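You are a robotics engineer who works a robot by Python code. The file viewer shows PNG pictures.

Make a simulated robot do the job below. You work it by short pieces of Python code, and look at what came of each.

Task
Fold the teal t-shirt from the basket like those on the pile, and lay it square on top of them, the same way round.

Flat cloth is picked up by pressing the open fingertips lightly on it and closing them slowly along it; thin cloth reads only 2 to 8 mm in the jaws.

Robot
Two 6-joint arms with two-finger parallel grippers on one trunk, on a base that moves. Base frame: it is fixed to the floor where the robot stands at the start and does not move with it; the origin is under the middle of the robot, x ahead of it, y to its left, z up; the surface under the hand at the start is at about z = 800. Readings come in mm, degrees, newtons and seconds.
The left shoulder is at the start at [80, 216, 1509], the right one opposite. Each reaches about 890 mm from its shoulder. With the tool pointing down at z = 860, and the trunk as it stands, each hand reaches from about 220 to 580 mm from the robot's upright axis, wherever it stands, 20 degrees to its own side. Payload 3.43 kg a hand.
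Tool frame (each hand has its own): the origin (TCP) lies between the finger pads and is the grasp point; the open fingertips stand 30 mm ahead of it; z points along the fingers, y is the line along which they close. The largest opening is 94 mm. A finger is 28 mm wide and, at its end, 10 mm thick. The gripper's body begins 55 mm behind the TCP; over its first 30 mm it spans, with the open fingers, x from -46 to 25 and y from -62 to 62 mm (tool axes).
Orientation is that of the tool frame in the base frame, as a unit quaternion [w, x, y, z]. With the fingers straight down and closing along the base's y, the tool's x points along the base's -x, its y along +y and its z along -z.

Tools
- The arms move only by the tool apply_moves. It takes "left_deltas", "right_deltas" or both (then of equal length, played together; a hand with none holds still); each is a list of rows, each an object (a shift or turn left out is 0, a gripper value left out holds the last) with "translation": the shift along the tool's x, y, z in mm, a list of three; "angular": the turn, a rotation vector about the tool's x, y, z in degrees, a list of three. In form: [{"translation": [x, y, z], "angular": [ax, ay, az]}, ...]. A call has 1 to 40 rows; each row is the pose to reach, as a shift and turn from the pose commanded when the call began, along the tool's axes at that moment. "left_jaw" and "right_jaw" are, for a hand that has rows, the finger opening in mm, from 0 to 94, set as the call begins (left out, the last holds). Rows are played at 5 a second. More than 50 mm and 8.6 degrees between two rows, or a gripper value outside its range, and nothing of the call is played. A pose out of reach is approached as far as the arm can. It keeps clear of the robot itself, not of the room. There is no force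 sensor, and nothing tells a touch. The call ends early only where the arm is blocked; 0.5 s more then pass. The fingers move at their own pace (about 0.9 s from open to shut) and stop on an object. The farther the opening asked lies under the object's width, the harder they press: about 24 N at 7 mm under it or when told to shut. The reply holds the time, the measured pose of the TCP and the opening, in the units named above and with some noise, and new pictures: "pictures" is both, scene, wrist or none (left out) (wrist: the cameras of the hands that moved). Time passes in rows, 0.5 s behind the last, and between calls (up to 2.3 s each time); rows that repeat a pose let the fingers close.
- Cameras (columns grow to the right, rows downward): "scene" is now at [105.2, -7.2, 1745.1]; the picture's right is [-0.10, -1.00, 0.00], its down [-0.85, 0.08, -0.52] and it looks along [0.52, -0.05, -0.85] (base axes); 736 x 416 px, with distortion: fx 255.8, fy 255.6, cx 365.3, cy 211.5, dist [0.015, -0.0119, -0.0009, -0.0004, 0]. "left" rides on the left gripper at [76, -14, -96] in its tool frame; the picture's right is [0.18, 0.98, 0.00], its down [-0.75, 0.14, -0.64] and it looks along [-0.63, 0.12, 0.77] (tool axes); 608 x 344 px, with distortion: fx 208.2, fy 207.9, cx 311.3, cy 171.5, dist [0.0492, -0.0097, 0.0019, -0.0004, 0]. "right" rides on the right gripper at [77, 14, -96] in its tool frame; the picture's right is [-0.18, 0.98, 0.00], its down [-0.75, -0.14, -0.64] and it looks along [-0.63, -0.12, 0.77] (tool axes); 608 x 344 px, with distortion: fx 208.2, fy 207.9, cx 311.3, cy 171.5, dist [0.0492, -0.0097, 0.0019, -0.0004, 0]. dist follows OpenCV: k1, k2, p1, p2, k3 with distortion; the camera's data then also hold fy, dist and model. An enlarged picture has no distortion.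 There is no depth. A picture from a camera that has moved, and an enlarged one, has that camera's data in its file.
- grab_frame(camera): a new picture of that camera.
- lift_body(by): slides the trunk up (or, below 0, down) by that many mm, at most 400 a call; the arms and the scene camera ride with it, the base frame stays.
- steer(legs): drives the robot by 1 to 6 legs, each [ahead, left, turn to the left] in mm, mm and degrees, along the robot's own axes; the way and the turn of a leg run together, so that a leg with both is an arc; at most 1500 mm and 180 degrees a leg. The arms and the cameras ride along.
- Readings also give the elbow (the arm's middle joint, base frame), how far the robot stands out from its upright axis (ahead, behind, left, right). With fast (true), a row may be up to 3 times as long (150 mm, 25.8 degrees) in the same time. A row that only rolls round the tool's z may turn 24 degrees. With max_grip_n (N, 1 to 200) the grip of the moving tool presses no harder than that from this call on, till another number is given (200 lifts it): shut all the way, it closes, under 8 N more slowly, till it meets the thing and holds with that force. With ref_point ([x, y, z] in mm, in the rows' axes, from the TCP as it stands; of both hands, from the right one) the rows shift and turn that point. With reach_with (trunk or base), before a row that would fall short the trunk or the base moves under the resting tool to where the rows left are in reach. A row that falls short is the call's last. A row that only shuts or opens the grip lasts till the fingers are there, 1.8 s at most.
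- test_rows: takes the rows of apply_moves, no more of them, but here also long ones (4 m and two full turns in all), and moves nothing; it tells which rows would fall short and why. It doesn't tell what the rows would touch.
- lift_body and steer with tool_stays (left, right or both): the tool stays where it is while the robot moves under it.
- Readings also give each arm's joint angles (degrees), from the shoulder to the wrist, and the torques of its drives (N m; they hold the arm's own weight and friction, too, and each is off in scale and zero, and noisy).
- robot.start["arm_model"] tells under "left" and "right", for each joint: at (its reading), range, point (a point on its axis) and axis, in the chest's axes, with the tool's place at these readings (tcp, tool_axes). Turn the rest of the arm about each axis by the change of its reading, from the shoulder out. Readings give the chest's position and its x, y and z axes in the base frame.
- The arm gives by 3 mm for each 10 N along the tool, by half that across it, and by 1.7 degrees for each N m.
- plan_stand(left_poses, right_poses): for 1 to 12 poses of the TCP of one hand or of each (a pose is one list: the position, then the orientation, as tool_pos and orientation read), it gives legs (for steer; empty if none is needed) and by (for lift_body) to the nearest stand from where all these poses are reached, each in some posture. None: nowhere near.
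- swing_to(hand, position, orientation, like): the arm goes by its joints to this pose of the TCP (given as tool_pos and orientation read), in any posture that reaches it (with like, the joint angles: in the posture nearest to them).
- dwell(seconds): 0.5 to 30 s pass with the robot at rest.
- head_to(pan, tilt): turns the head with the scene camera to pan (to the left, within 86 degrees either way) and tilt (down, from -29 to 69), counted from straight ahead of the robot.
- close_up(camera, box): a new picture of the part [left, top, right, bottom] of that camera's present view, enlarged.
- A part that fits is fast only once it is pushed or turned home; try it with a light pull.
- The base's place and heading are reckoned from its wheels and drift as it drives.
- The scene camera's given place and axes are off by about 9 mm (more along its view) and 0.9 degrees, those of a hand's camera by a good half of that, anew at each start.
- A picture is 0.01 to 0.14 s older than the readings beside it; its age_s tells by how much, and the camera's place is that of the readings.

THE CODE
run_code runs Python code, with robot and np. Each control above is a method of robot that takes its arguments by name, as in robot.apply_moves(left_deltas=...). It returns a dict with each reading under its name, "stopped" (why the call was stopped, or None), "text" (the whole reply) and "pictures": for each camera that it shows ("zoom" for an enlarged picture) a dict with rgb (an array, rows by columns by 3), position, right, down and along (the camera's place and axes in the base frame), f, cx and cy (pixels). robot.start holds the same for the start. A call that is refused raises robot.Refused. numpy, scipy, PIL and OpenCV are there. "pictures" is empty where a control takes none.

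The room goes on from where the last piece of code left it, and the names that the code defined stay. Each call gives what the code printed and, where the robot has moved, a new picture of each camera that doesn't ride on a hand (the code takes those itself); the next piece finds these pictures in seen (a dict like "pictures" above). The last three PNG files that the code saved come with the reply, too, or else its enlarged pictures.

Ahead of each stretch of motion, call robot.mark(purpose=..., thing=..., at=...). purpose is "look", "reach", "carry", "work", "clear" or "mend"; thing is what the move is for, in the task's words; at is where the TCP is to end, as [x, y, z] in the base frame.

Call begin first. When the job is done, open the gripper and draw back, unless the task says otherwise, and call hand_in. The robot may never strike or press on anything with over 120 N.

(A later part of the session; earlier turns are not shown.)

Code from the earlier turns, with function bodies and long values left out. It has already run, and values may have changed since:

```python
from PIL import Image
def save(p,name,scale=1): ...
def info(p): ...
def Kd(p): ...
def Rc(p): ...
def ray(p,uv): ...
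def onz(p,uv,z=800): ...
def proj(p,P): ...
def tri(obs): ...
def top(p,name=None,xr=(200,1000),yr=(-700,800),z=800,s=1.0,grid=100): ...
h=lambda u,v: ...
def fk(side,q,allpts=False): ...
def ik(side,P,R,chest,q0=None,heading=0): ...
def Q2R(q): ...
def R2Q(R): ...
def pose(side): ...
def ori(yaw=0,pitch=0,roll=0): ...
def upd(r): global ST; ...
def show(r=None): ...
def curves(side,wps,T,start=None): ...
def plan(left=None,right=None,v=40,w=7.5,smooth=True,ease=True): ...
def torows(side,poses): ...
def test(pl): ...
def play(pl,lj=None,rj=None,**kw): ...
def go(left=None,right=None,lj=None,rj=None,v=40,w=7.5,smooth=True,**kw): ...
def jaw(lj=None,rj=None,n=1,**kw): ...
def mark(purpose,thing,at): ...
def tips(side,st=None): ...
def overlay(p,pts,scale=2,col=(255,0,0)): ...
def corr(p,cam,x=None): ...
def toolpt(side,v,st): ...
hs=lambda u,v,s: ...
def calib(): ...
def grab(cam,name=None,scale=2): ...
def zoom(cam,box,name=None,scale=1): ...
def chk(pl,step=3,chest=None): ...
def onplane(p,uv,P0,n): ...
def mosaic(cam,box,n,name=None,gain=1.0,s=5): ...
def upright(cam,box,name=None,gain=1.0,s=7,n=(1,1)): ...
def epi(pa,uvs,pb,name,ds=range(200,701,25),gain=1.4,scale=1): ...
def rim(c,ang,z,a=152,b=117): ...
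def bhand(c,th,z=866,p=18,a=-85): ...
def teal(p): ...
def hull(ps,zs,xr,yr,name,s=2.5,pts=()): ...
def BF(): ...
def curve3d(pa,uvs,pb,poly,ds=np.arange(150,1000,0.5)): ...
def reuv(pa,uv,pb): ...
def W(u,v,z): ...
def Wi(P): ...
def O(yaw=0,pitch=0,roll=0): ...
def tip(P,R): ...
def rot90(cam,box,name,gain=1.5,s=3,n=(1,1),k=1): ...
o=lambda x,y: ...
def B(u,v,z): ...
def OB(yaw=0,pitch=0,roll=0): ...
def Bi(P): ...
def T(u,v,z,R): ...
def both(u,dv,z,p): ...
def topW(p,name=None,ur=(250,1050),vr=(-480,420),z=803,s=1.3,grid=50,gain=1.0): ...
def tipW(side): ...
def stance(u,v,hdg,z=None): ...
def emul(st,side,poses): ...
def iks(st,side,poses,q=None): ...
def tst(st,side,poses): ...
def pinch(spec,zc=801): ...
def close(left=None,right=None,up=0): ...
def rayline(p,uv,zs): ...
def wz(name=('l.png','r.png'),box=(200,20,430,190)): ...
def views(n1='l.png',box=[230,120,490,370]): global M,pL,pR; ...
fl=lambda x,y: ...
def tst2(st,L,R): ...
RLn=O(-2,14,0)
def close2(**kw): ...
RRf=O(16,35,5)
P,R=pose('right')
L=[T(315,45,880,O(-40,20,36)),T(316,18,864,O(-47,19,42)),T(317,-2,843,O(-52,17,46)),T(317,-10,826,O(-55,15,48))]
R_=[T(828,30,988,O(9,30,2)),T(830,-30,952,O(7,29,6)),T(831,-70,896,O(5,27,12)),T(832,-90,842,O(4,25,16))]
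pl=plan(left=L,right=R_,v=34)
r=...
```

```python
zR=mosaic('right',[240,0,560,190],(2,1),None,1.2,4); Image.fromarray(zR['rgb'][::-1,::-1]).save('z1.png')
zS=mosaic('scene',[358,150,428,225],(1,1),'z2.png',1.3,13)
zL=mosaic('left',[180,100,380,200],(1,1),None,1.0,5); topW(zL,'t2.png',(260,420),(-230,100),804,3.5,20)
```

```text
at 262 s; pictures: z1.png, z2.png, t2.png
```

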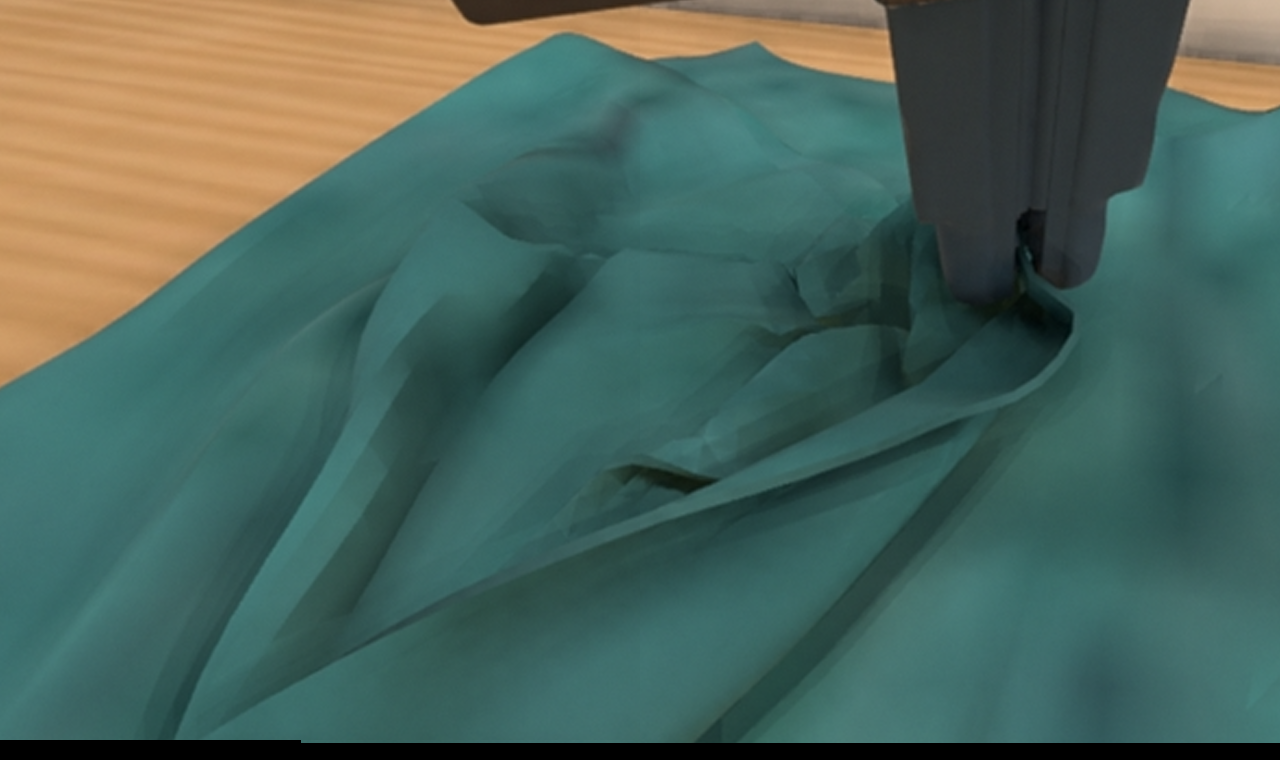

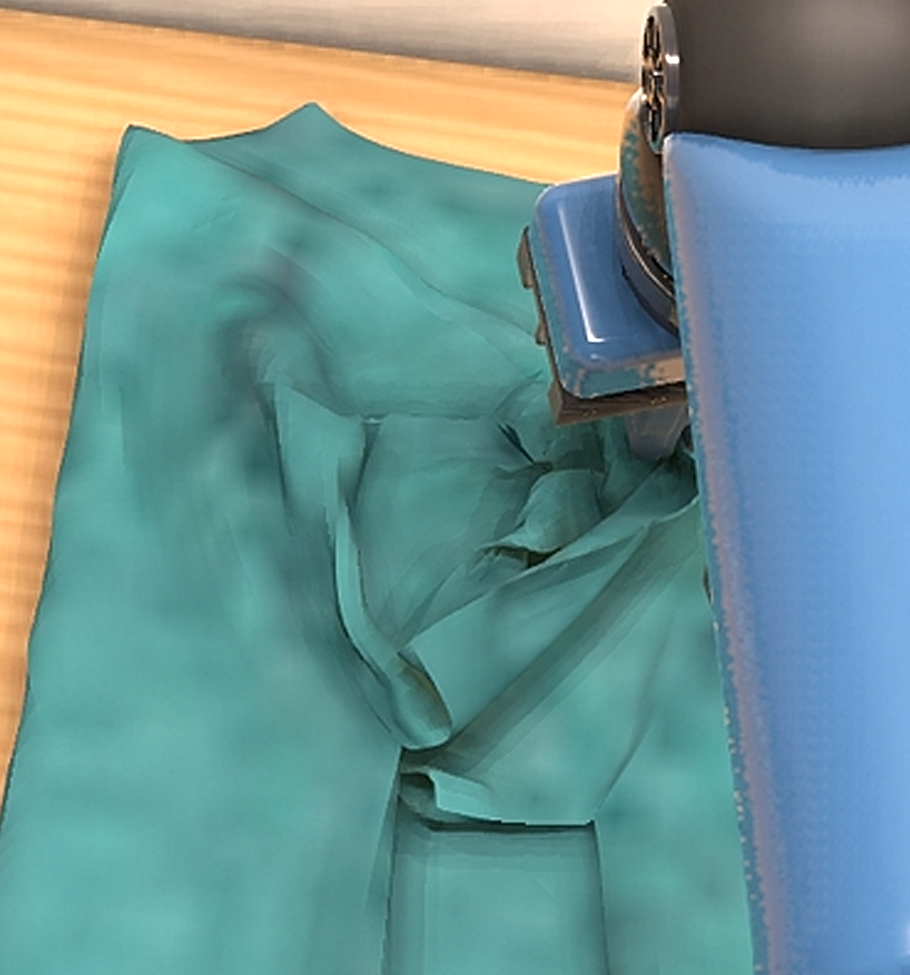

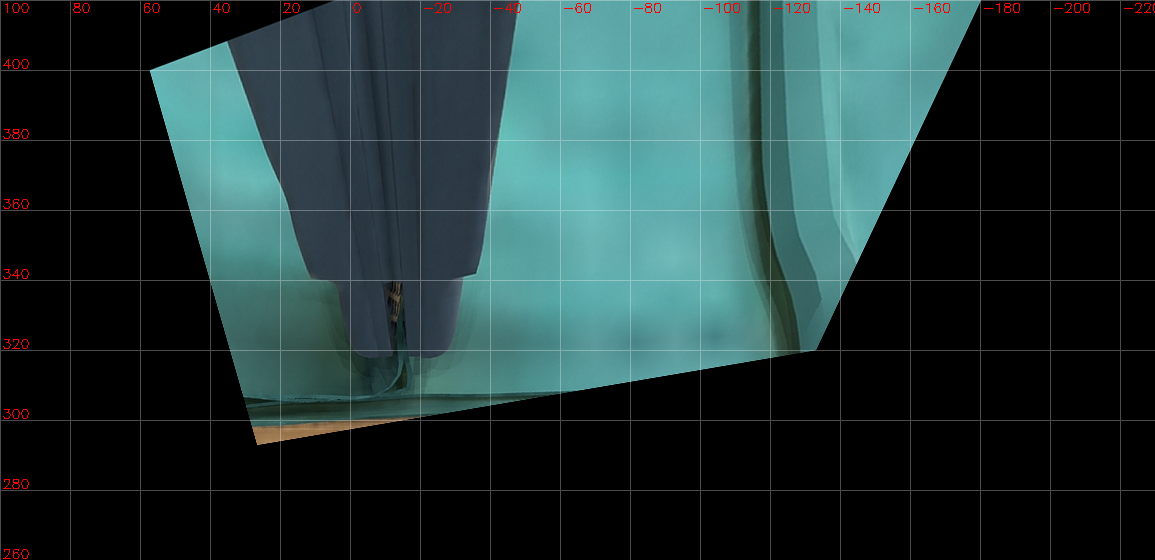

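```python
L=[T(317,-15,817,O(-55,15,48))]
R_=[T(833,-110,834,O(4,25,16))]
pl=plan(left=L,right=R_,v=9)
mark('work','teal t-shirt: fold left side to the back',R_[-1][0])
r=play(pl)
show(); print(tipW('left'),tipW('right'))
zR=mosaic('right',[240,0,560,190],(2,1),None,1.2,4); Image.fromarray(zR['rgb'][::-1,::-1]).save('z1.png')
zS=mosaic('scene',[358,150,428,225],(1,1),'z2.png',1.3,13)
M=mosaic('scene',[310,140,470,360],(1,2),None,1.1,5); topW(M,'t1.png',(270,1020),(-260,160),804,1.4)
```

```text
left [331.0, -477.2, 845.6] open 2.3 q [-56.5, -9.0, 0.0, 126.5, 5.8, -103.5, 27.9] tq [-0.85, 5.52, -0.87, 6.6, 0.29, 0.21, -0.07] elb [33.6, -289.2, 928.7]
right [844.2, -545.1, 859.5] open 2.7 q [13.6, 28.5, 0.0, 77.7, -2.2, -81.4, -10.3] tq [-0.02, 11.01, 0.22, 7.46, -0.17, 0.46, -0.03] elb [452.0, -635.6, 993.3]
t 262.7 chest [82.3, -529.4, 1293.6] base [82.9, -531.7, 27.7] head [-15.0, 53.9]
[316.6 -14.4 816.6] [ 832.2 -109.6  832.3]
at 263 s; pictures: scene, z1.png, z2.png, t1.png
```

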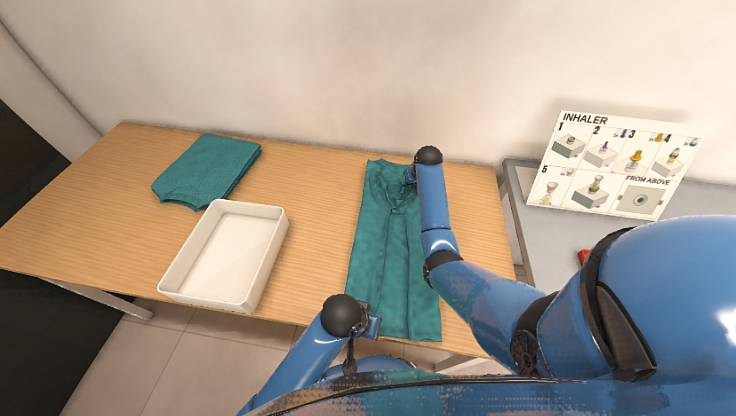

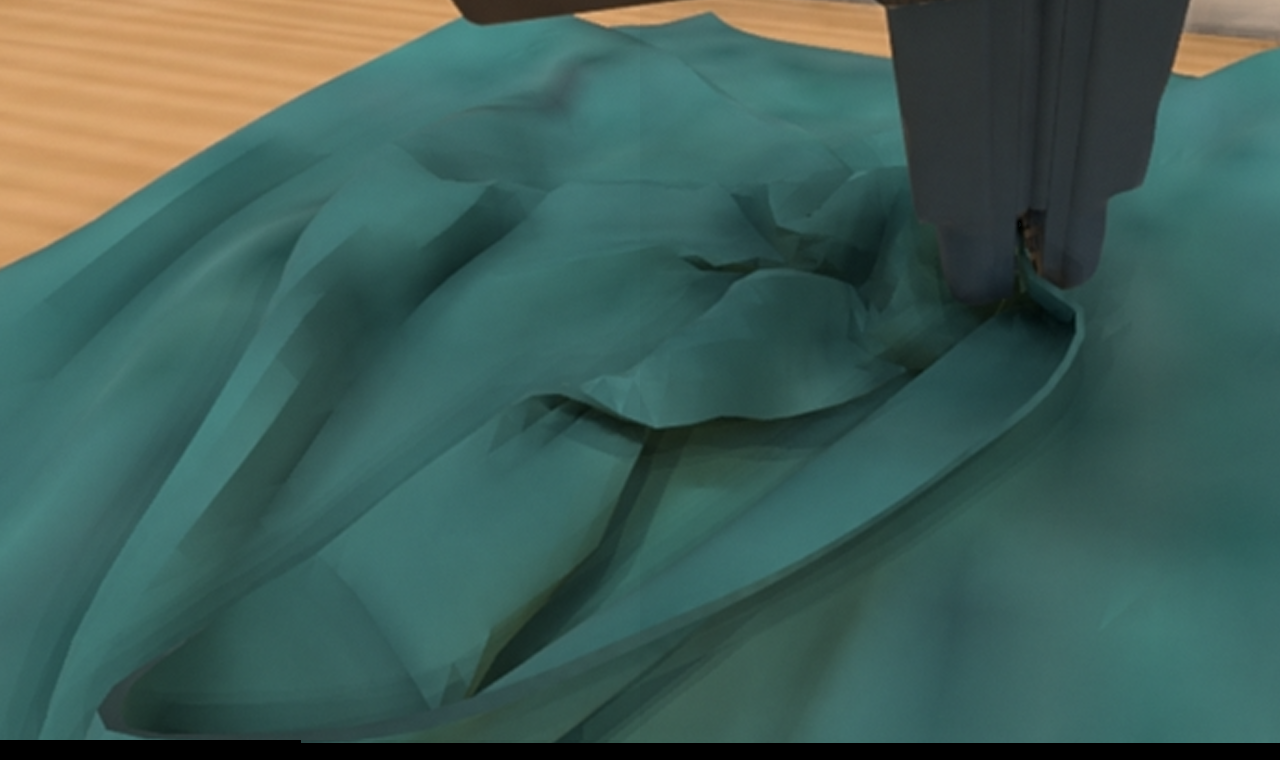

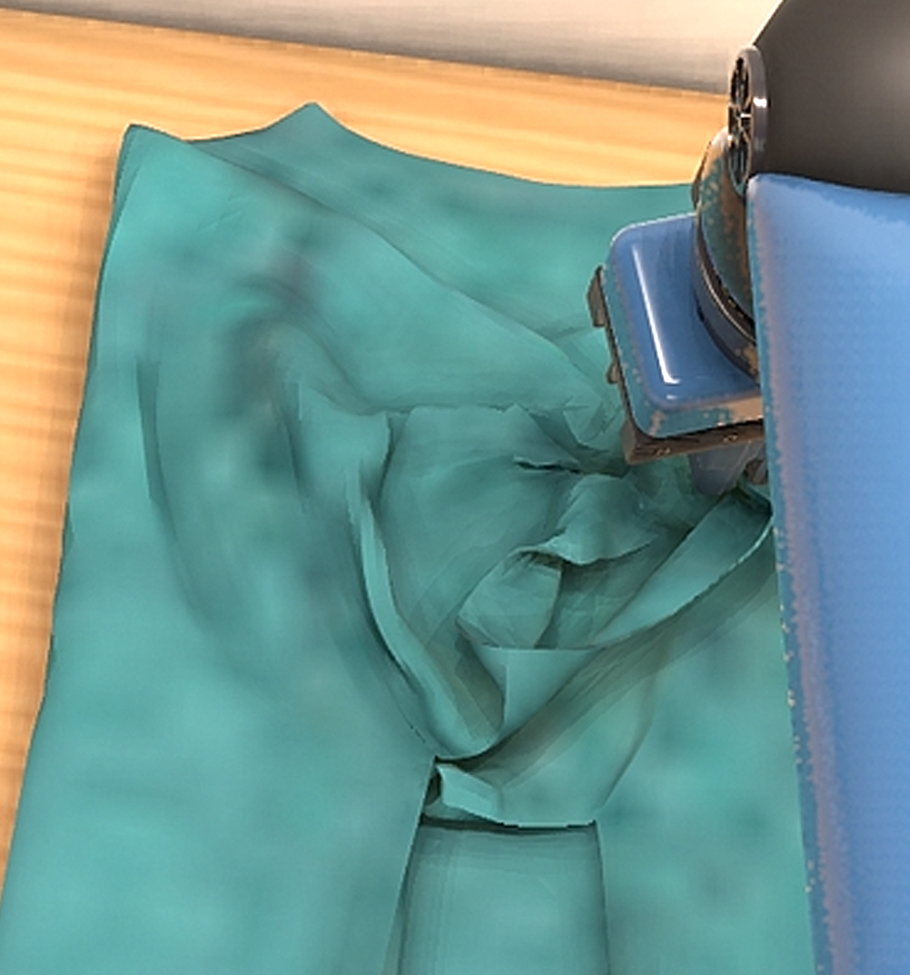

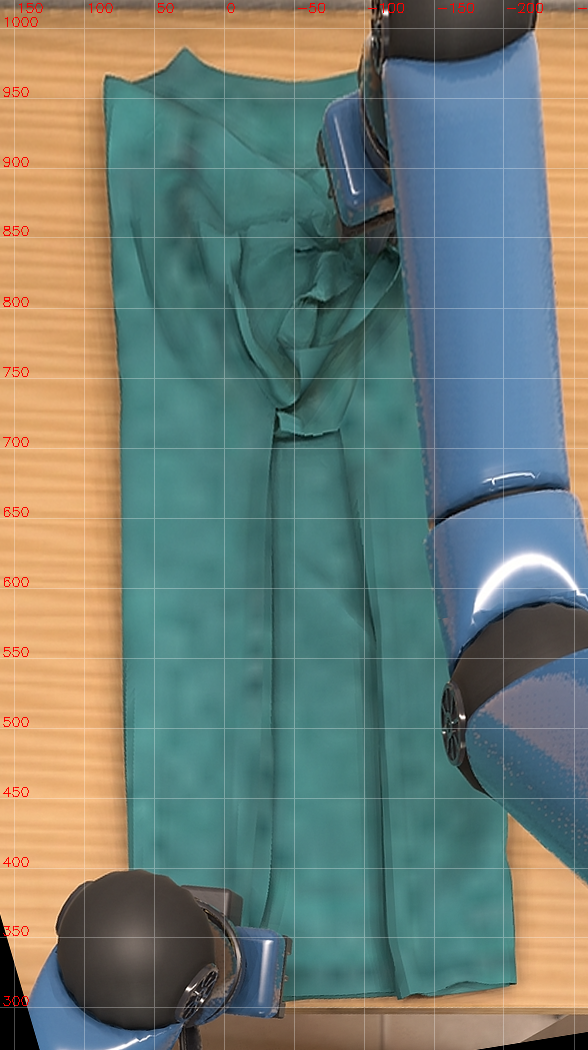

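```python
Ra=O(4,25,16); Rb=O(-55,15,48)
mark('clear','teal t-shirt: left flap',T(835,-110,885,Ra)[0])
rows={'right':[T(832,-110,829,Ra)]*3+[T(832,-111,835,Ra),T(831,-110,852,Ra),T(829,-104,872,O(6,26,14)),T(826,-96,890,O(8,27,12))],
      'left':[T(317,-15,816,Rb)]*3+[T(317,-15,822,Rb),T(319,-13,840,O(-56,17,48)),T(323,-8,858,O(-58,19,48)),T(328,0,872,O(-58,20,48))]}
r=test(rows)
r=play(rows,lj=30,rj=30)
show(); print(tipW('left'),tipW('right'))
zR=mosaic('right',[240,0,500,160],(2,1),None,1.2,5); Image.fromarray(zR['rgb'][::-1,::-1]).save('z1.png')
zS=mosaic('scene',[358,150,428,225],(1,1),'z2.png',1.3,13)
M=mosaic('scene',[310,140,470,360],(1,2),None,1.1,5); topW(M,'t1.png',(270,1020),(-260,160),804,1.4)
```

```text
7 rows: every row is in reach
left [341.1, -459.9, 899.8] open 30.4 q [-50.3, -7.1, 0.0, 134.5, 10.7, -109.9, 21.9] tq [-0.45, 5.92, -0.72, 6.43, 0.15, 0.42, -0.11] elb [48.2, -296.8, 928.7]
right [836.4, -534.1, 918.2] open 29.7 q [12.6, 28.7, 0.0, 87.3, -1.4, -88.8, -9.4] tq [-0.59, 11.25, 0.01, 6.89, -0.1, 0.45, 0.07] elb [453.2, -630.7, 996.4]
t 264.9 chest [82.4, -529.5, 1293.6] base [82.9, -531.7, 27.7] head [-15.0, 53.9]
[328.9  -0.  871.6] [826.1 -97.2 891.5]
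at 265 s; pictures: scene, z1.png, z2.png, t1.png
```

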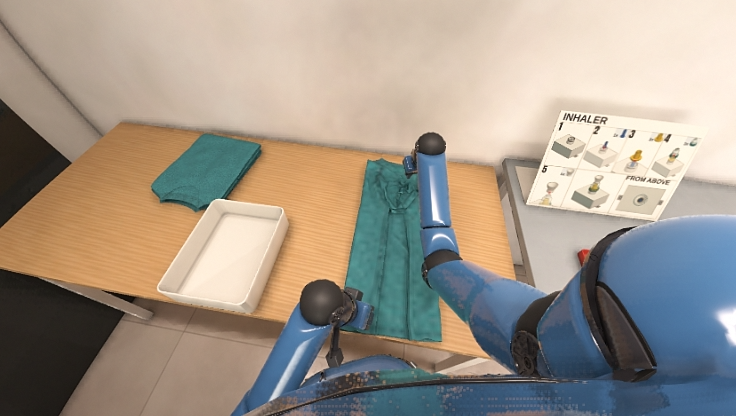

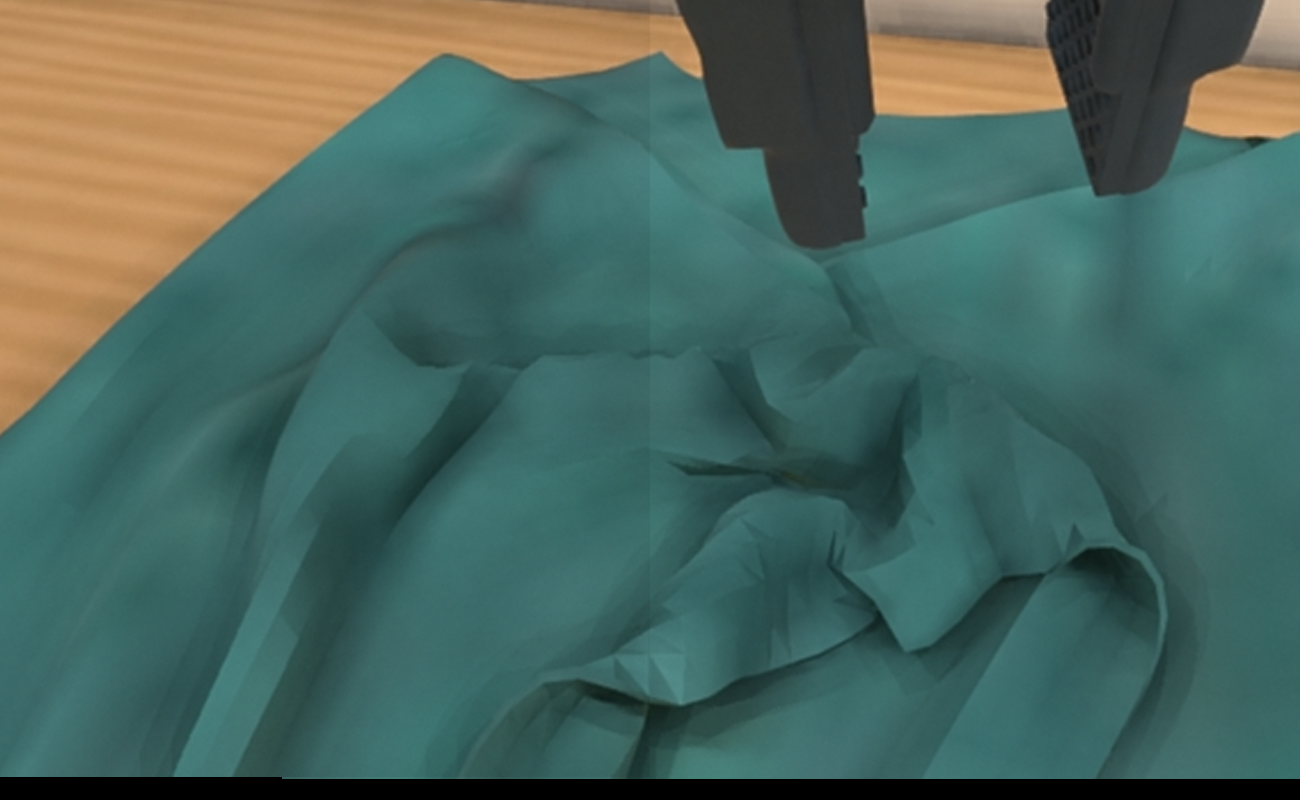

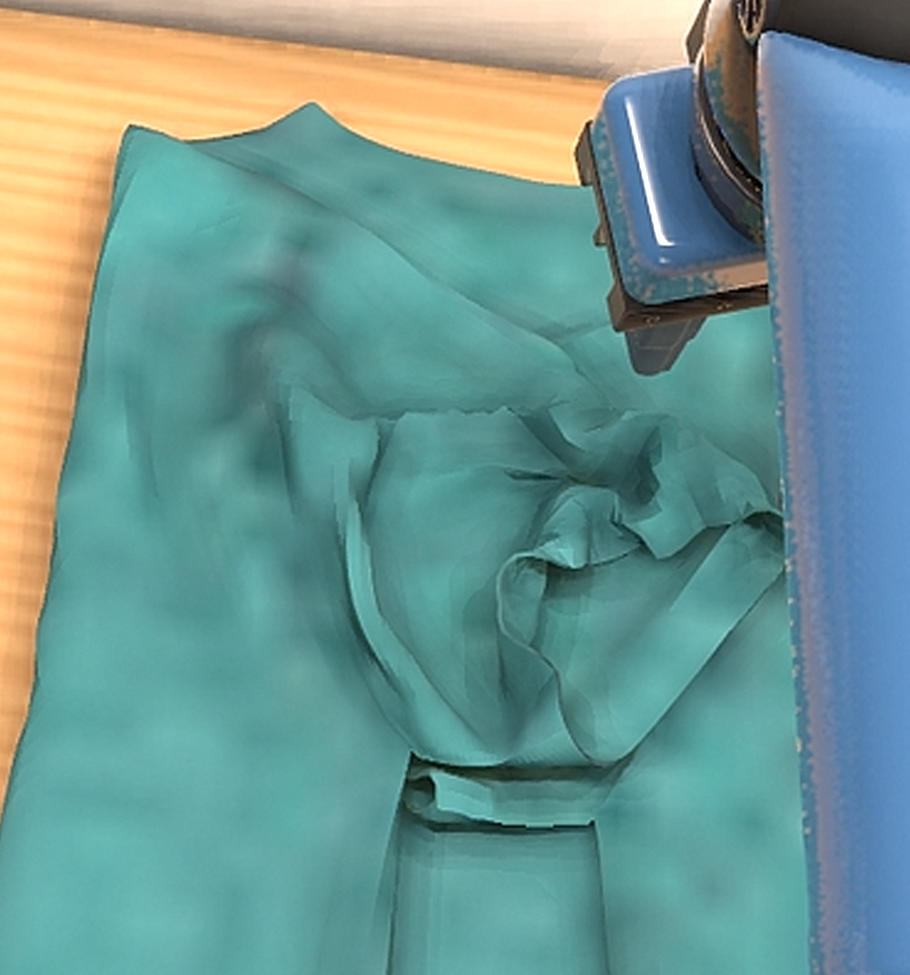

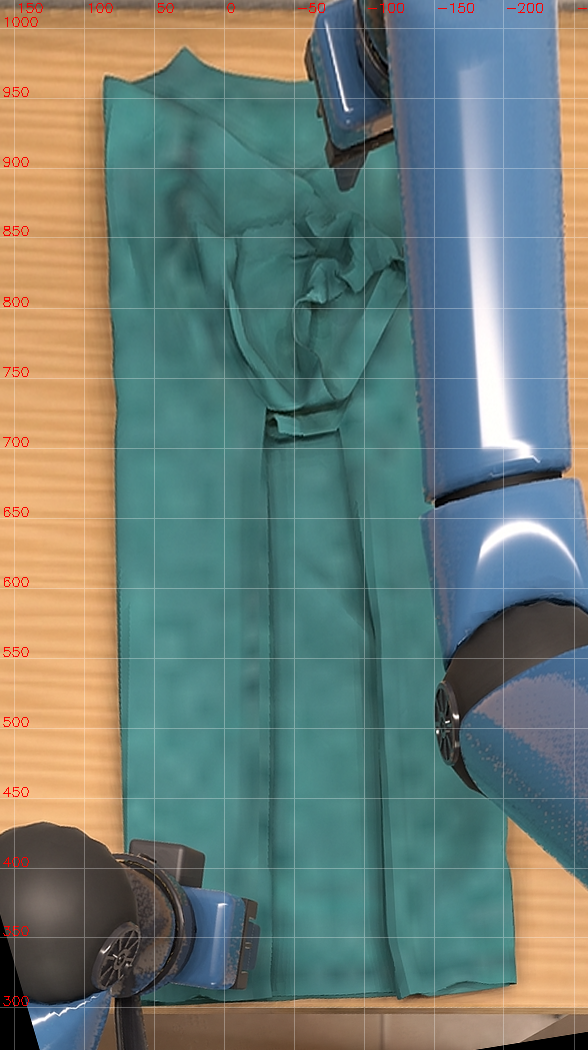

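```python
H_,W_=zR['rgb'].shape[:2]
fl=lambda x,y:(W_-1-x,H_-1-y)
for a,b in [((313,102),(660,52)),((131,125),(445,54)),((560,343),(825,263)),((293,390),(370,312)),((378,419),(470,364)),((582,569),(683,705)),((656,558),(912,652)),((661,422),(918,365)),((525,553),(575,680)),((505,470),(668,462)),((352,530),(297,635)),((617,521),(845,570))]:
    X,e=tri([(zS,a),(zR,fl(*b))]); print(a,Wi(X).round(1),e)
```

```text
(313, 102) [992.4  28.5 798.2] [0.4, 0.4]
(131, 125) [958.6  83.6 810.2] [0.3, 0.3]
(560, 343) [884.4 -58.7 811.7] [0.4, 0.4]
(293, 390) [837.8  17.5 826.9] [0.0, 0.0]
(378, 419) [829.9  -8.2 826.9] [0.5, 0.5]
(582, 569) [777.6 -70.3 833.7] [0.1, 0.1]
(656, 558) [804.1 -93.3 810.8] [1.2, 1.2]
(661, 422) [837.  -88.8 833.2] [0.2, 0.2]
(525, 553) [779.6 -54.8 833.3] [1.4, 1.4]
(505, 470) [825.  -46.8 816.7] [1.0, 1.0]
(352, 530) [787.4  -6.6 821.6] [3.5, 3.5]
(617, 521) [813.4 -80.9 813.6] [1.3, 1.3]
at 265 s; pictures: none, as the robot has not moved
```

```python
Rw=O(60,24,0)
d=np.array([-.42,-.91]); s0=np.array([843,48.])
L=[T(838,10,872,O(35,25,6)),T(844,48,842,O(54,24,0)),T(*(s0+d*6),826,Rw),T(*(s0+d*110),825,Rw)]
pl=plan(right=L,v=[38,25,12,20]); r=test(pl)
if 'every row' in r['text']:
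    mark('work','teal t-shirt: smooth left sleeve',L[-1][0])
    r=play(pl,rj=42)
    show(); print(tipW('right'))
    pR=grab('right'); Image.fromarray(pR['rgb'][::-1,::-1]).resize((1216,688),Image.BICUBIC).save('r.png')
    zS=mosaic('scene',[358,150,428,225],(1,1),'z2.png',1.3,13)
    M=mosaic('scene',[310,140,470,360],(1,2),None,1.1,5); topW(M,'t1.png',(270,1020),(-260,160),804,1.4)
```

```text
13 rows: every row is in reach
left [341.0, -460.1, 899.4] open 30.4 q [-50.4, -7.1, 0.0, 134.4, 10.7, -109.8, 21.9] tq [-0.46, 5.46, -0.88, 6.55, 0.18, 0.36, -0.09] elb [48.2, -296.8, 928.7]
right [811.3, -500.2, 851.3] open 41.8 q [15.6, 30.4, 0.0, 73.2, 18.6, -88.4, -49.7] tq [-0.46, 11.81, 0.1, 6.69, 0.29, 0.29, -0.02] elb [466.1, -637.8, 1001.3]
t 268.1 chest [82.4, -529.6, 1293.6] base [82.9, -531.7, 27.7] head [-15.0, 53.9]
[795.9 -53.  823.9]
at 269 s; pictures: scene, r.png, z2.png, t1.png
```

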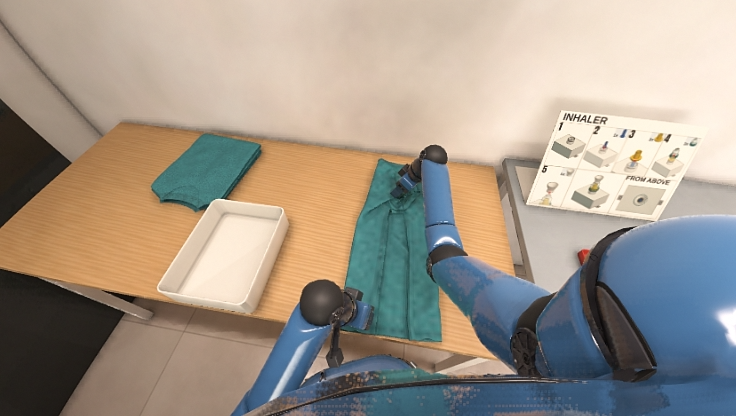

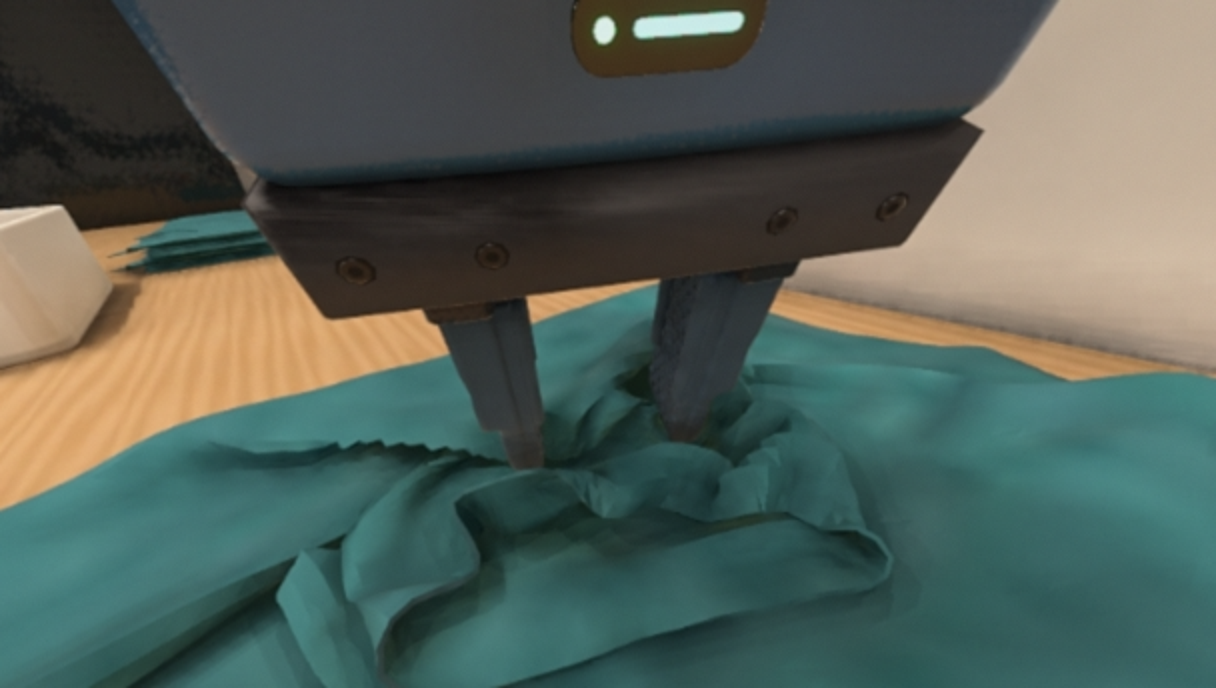

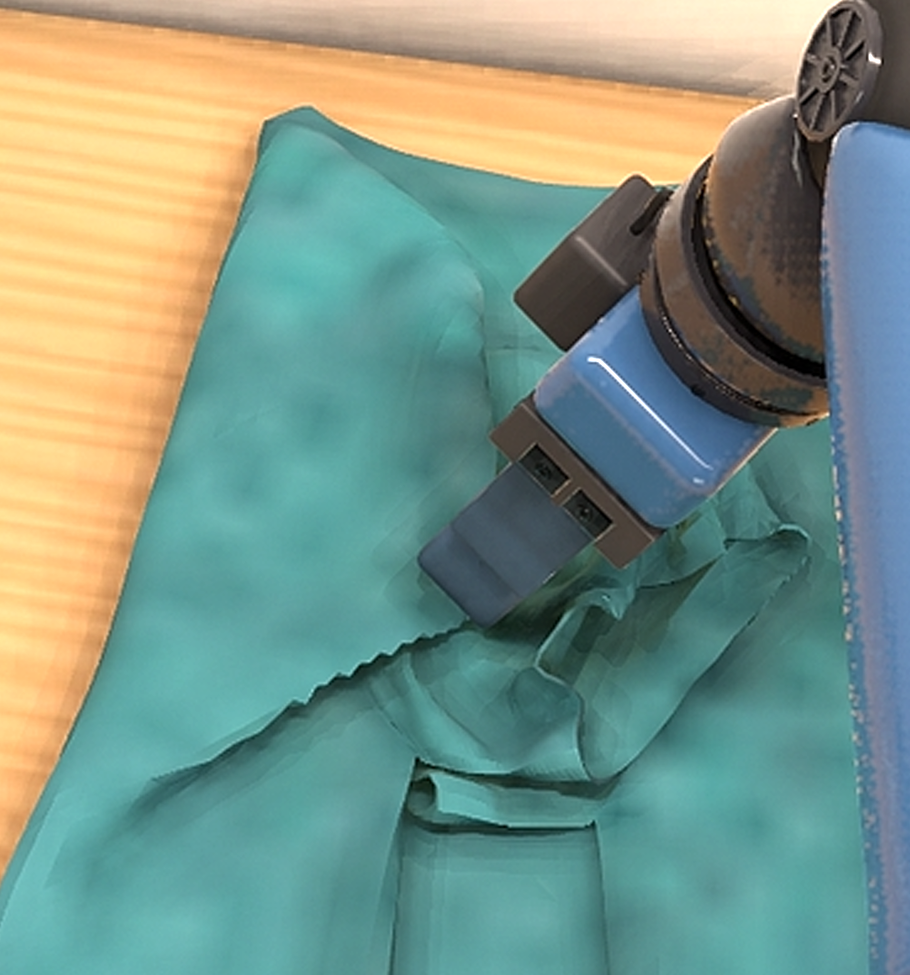

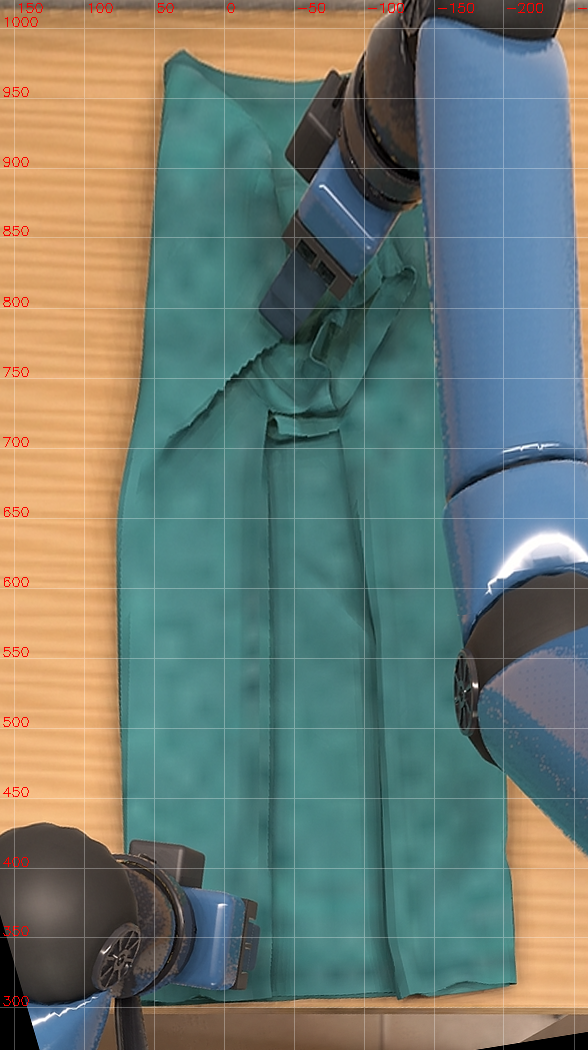

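```python
L=[T(*(s0+d*30),824,Rw)]
pl=plan(right=L,v=14)
mark('mend','teal t-shirt: left flap',L[-1][0])
r=play(pl)
show(); print(tipW('right'))
def v3():
    global pR,zS,M
    pR=grab('right'); Image.fromarray(pR['rgb'][::-1,::-1]).resize((1216,688),Image.BICUBIC).save('r.png')
    zS=mosaic('scene',[358,150,428,225],(1,1),'z2.png',1.3,13)
    M=mosaic('scene',[310,140,470,360],(1,2),None,1.1,5); topW(M,'t1.png',(270,1020),(-260,160),804,1.4)
v3()
```

```text
left [341.1, -460.1, 899.4] open 30.4 q [-50.4, -7.1, 0.0, 134.5, 10.6, -109.8, 21.9] tq [-0.38, 5.61, -0.89, 6.52, 0.24, 0.33, -0.1] elb [48.2, -296.8, 928.7]
right [841.2, -422.5, 851.4] open 41.8 q [8.8, 40.0, 0.0, 56.4, 17.1, -79.4, -46.0] tq [-0.44, 12.94, -0.08, 7.48, 0.34, 0.32, -0.03] elb [500.3, -598.7, 1040.3]
t 270.6 chest [82.5, -529.5, 1293.6] base [82.9, -531.7, 27.6] head [-15.0, 53.9]
[831.2  22.5 824. ]
at 271 s; pictures: scene, r.png, z2.png, t1.png
```

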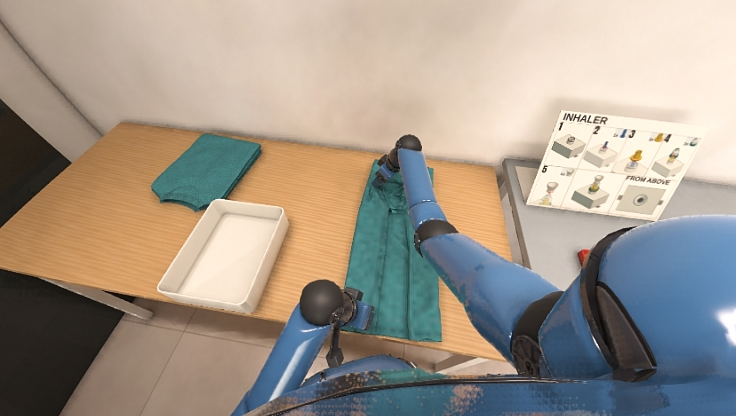

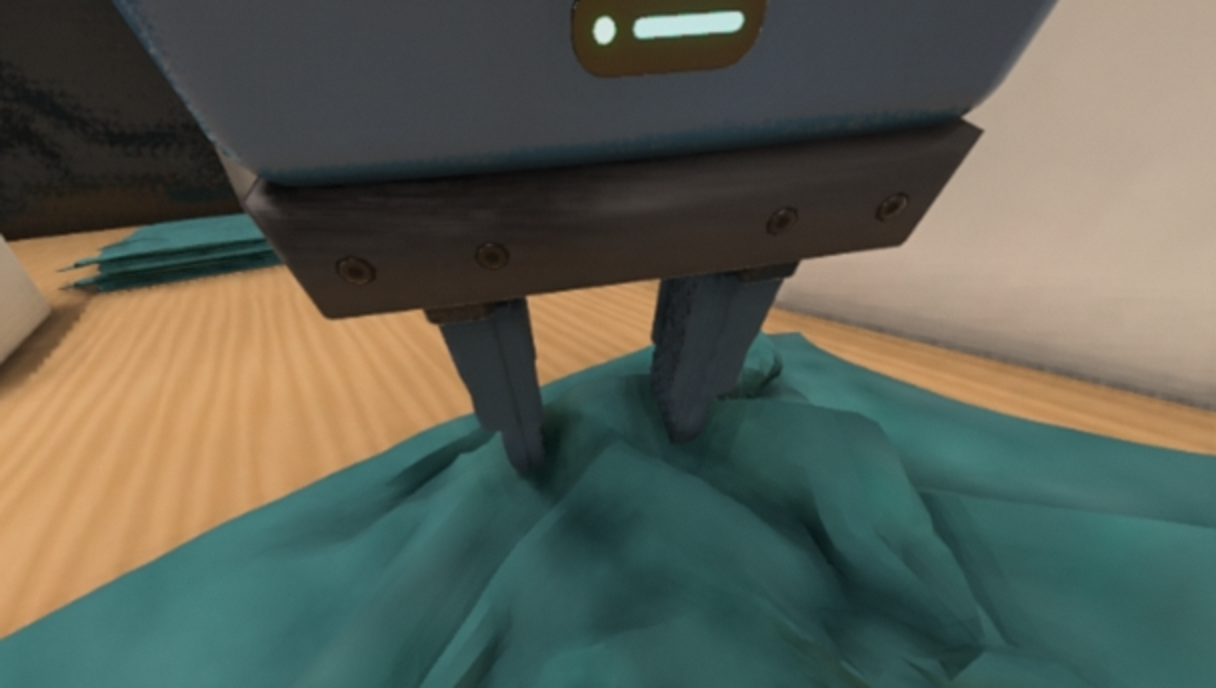

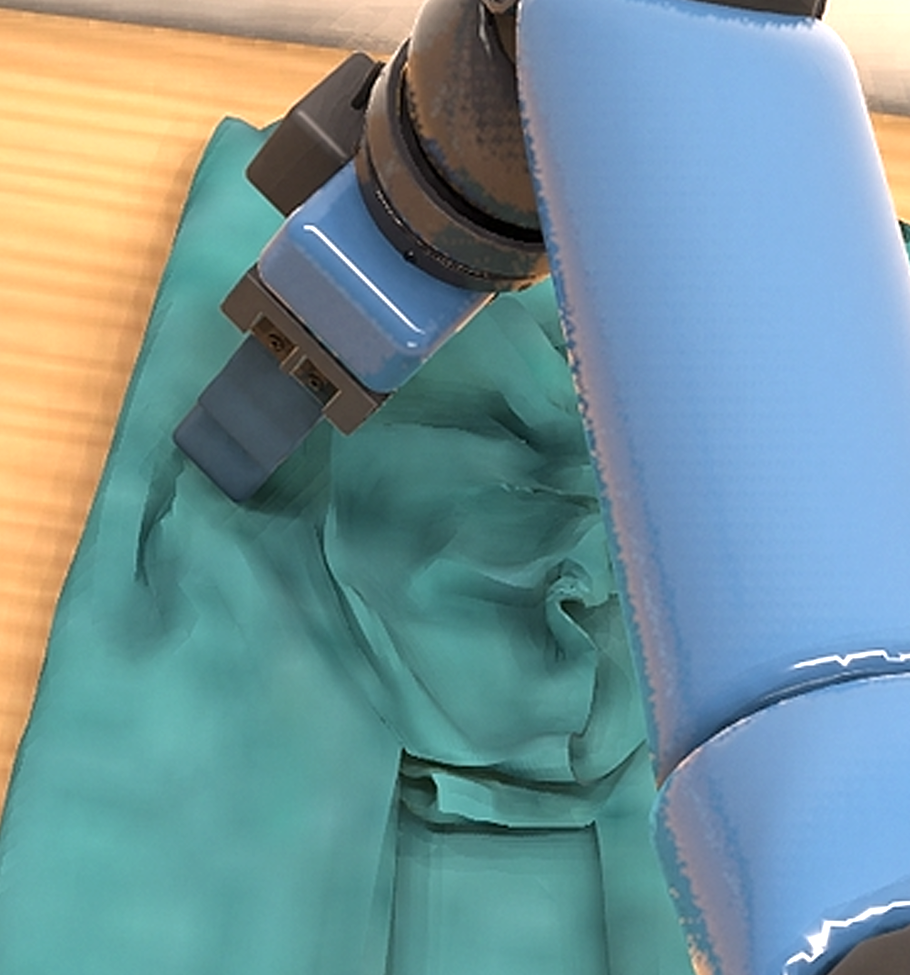

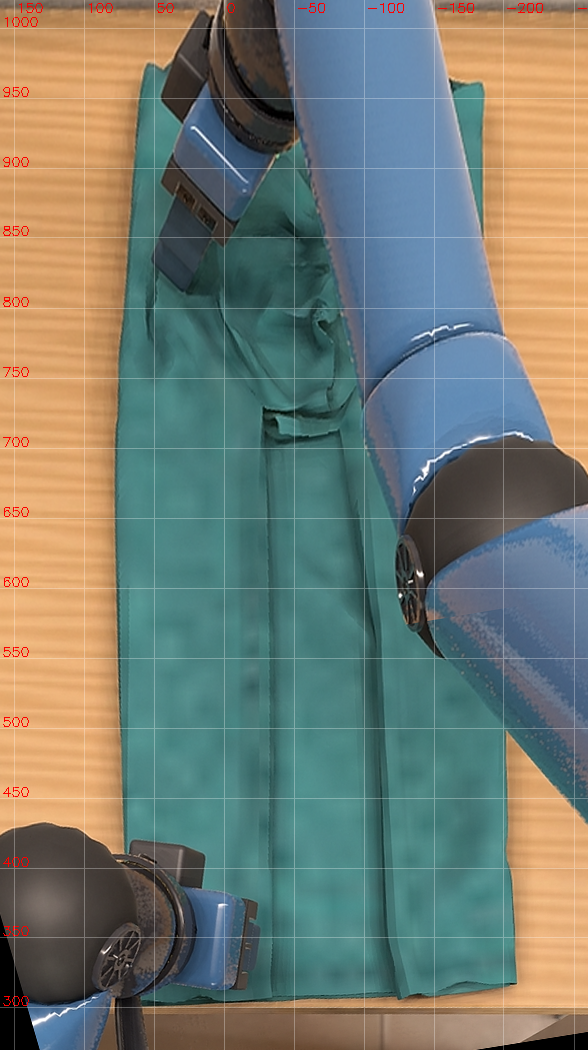

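```python
L=[T(845,55,823,Rw),T(846,56,850,Rw),T(842,40,880,O(50,25,0))]
pl=plan(right=L,v=[14,16,30],smooth=False); r=test(pl)
if 'every row' in r['text']:
    mark('mend','teal t-shirt: left flap',L[-1][0])
    r=play(pl)
    show(); print(tipW('right'))
    v3()
```

```text
7 rows: every row is in reach
left [341.1, -460.1, 899.4] open 30.4 q [-50.4, -7.1, 0.0, 134.4, 10.6, -109.8, 21.9] tq [-0.35, 5.47, -0.94, 6.73, 0.18, 0.37, -0.09] elb [48.2, -296.8, 928.7]
right [848.5, -402.8, 908.3] open 41.8 q [6.4, 41.5, 0.0, 63.6, 13.0, -84.2, -31.5] tq [-0.67, 13.43, -0.1, 7.09, 0.26, 0.46, -0.11] elb [500.8, -585.7, 1047.2]
t 272.5 chest [82.4, -529.5, 1293.6] base [82.9, -531.7, 27.7] head [-15.0, 53.9]
[841.6  40.6 881. ]
at 272 s; pictures: scene, r.png, z2.png, t1.png
```

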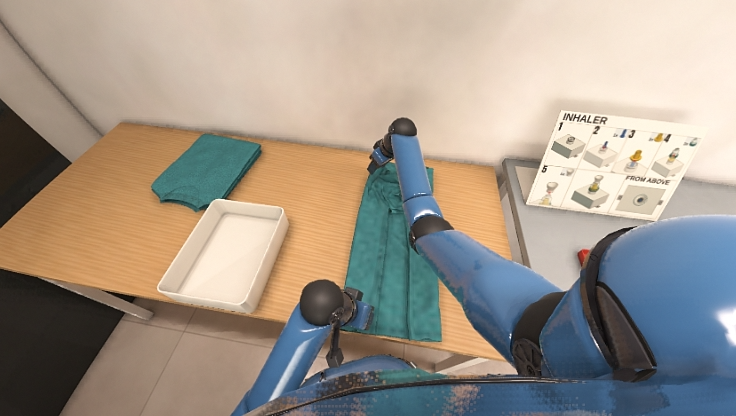

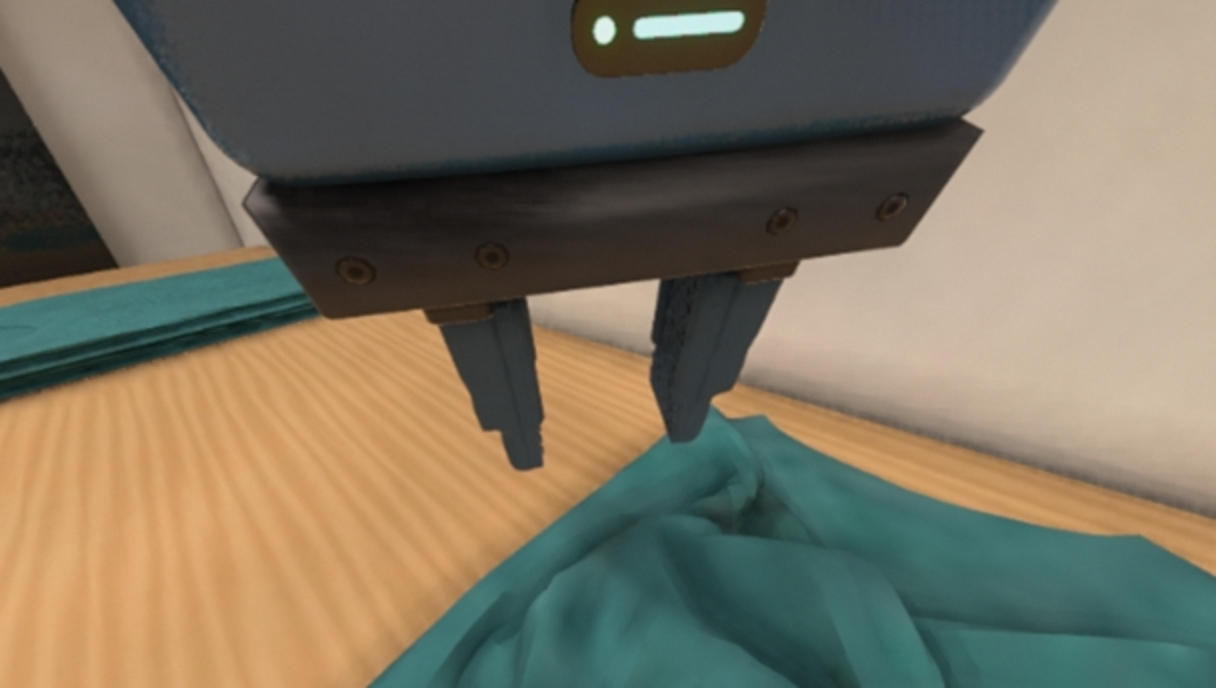

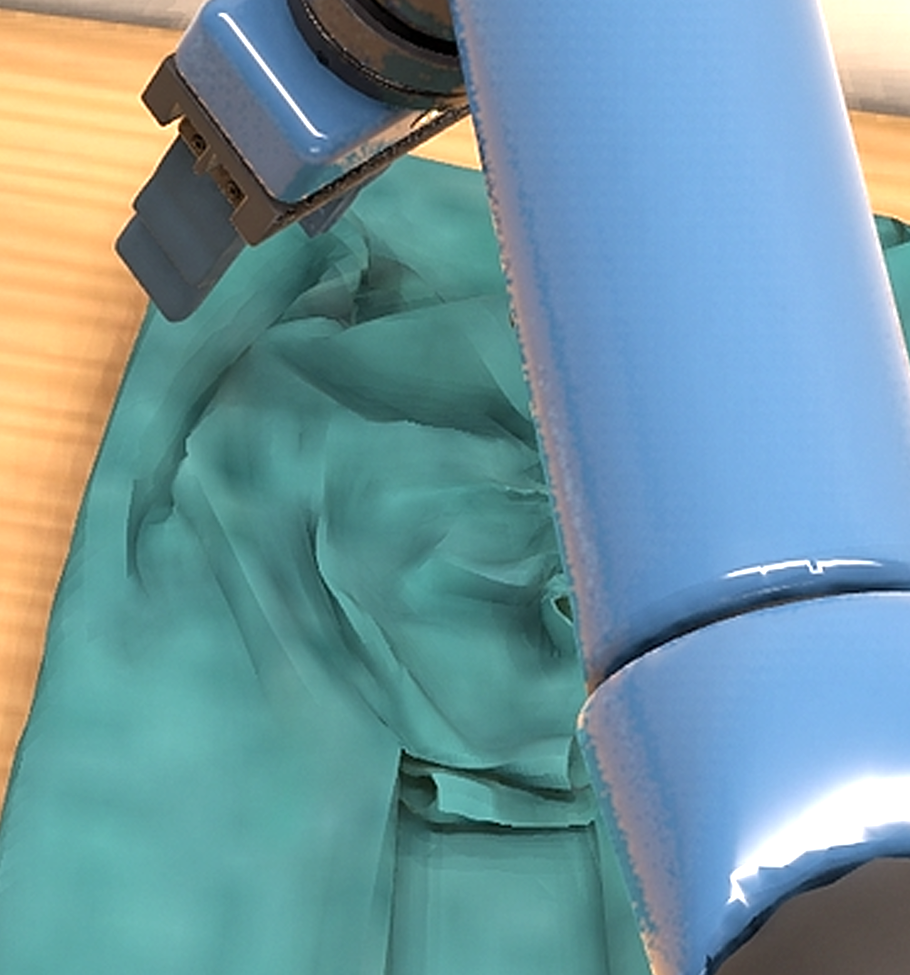

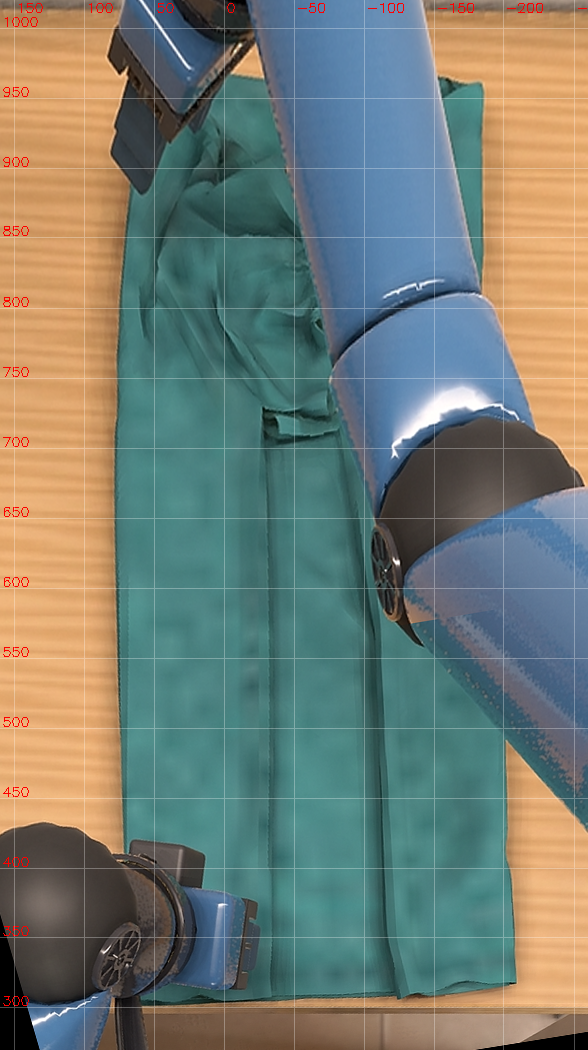

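```python
L=[T(830,-50,885,O(28,25,4)),T(815,-122,872,O(6,25,8))]
pl=plan(right=L,v=40); r=test(pl)
if 'every row' in r['text']:
    mark('mend','teal t-shirt: left sleeve tip',T(818,-125,826,O(6,25,8))[0])
    r=play(pl,rj=36)
    show(); print(tipW('right'))
    zR=mosaic('right',[220,0,480,160],(2,1),None,1.2,5); Image.fromarray(zR['rgb'][::-1,::-1]).save('z1.png')
    zS=mosaic('scene',[358,150,428,225],(1,1),'z2.png',1.3,13)
    topW(zR,'t1.png',(740,900),(-200,-20),818,5,10)
```

```text
6 rows: every row is in reach
left [341.1, -460.1, 899.4] open 30.4 q [-50.4, -7.1, 0.0, 134.4, 10.6, -109.8, 21.9] tq [-0.47, 5.45, -0.81, 6.46, 0.21, 0.37, -0.09] elb [48.2, -296.8, 928.7]
right [830.7, -559.8, 898.6] open 36.3 q [15.2, 27.0, 0.0, 87.2, -0.7, -89.1, -5.6] tq [0.69, 11.26, -0.03, 7.05, -0.07, 0.45, -0.11] elb [445.7, -639.5, 987.8]
t 274.0 chest [82.4, -529.5, 1293.6] base [82.9, -531.7, 27.7] head [-15.0, 53.9]
[ 817.7 -122.9  871.4]
at 274 s; pictures: scene, z1.png, z2.png, t1.png
```

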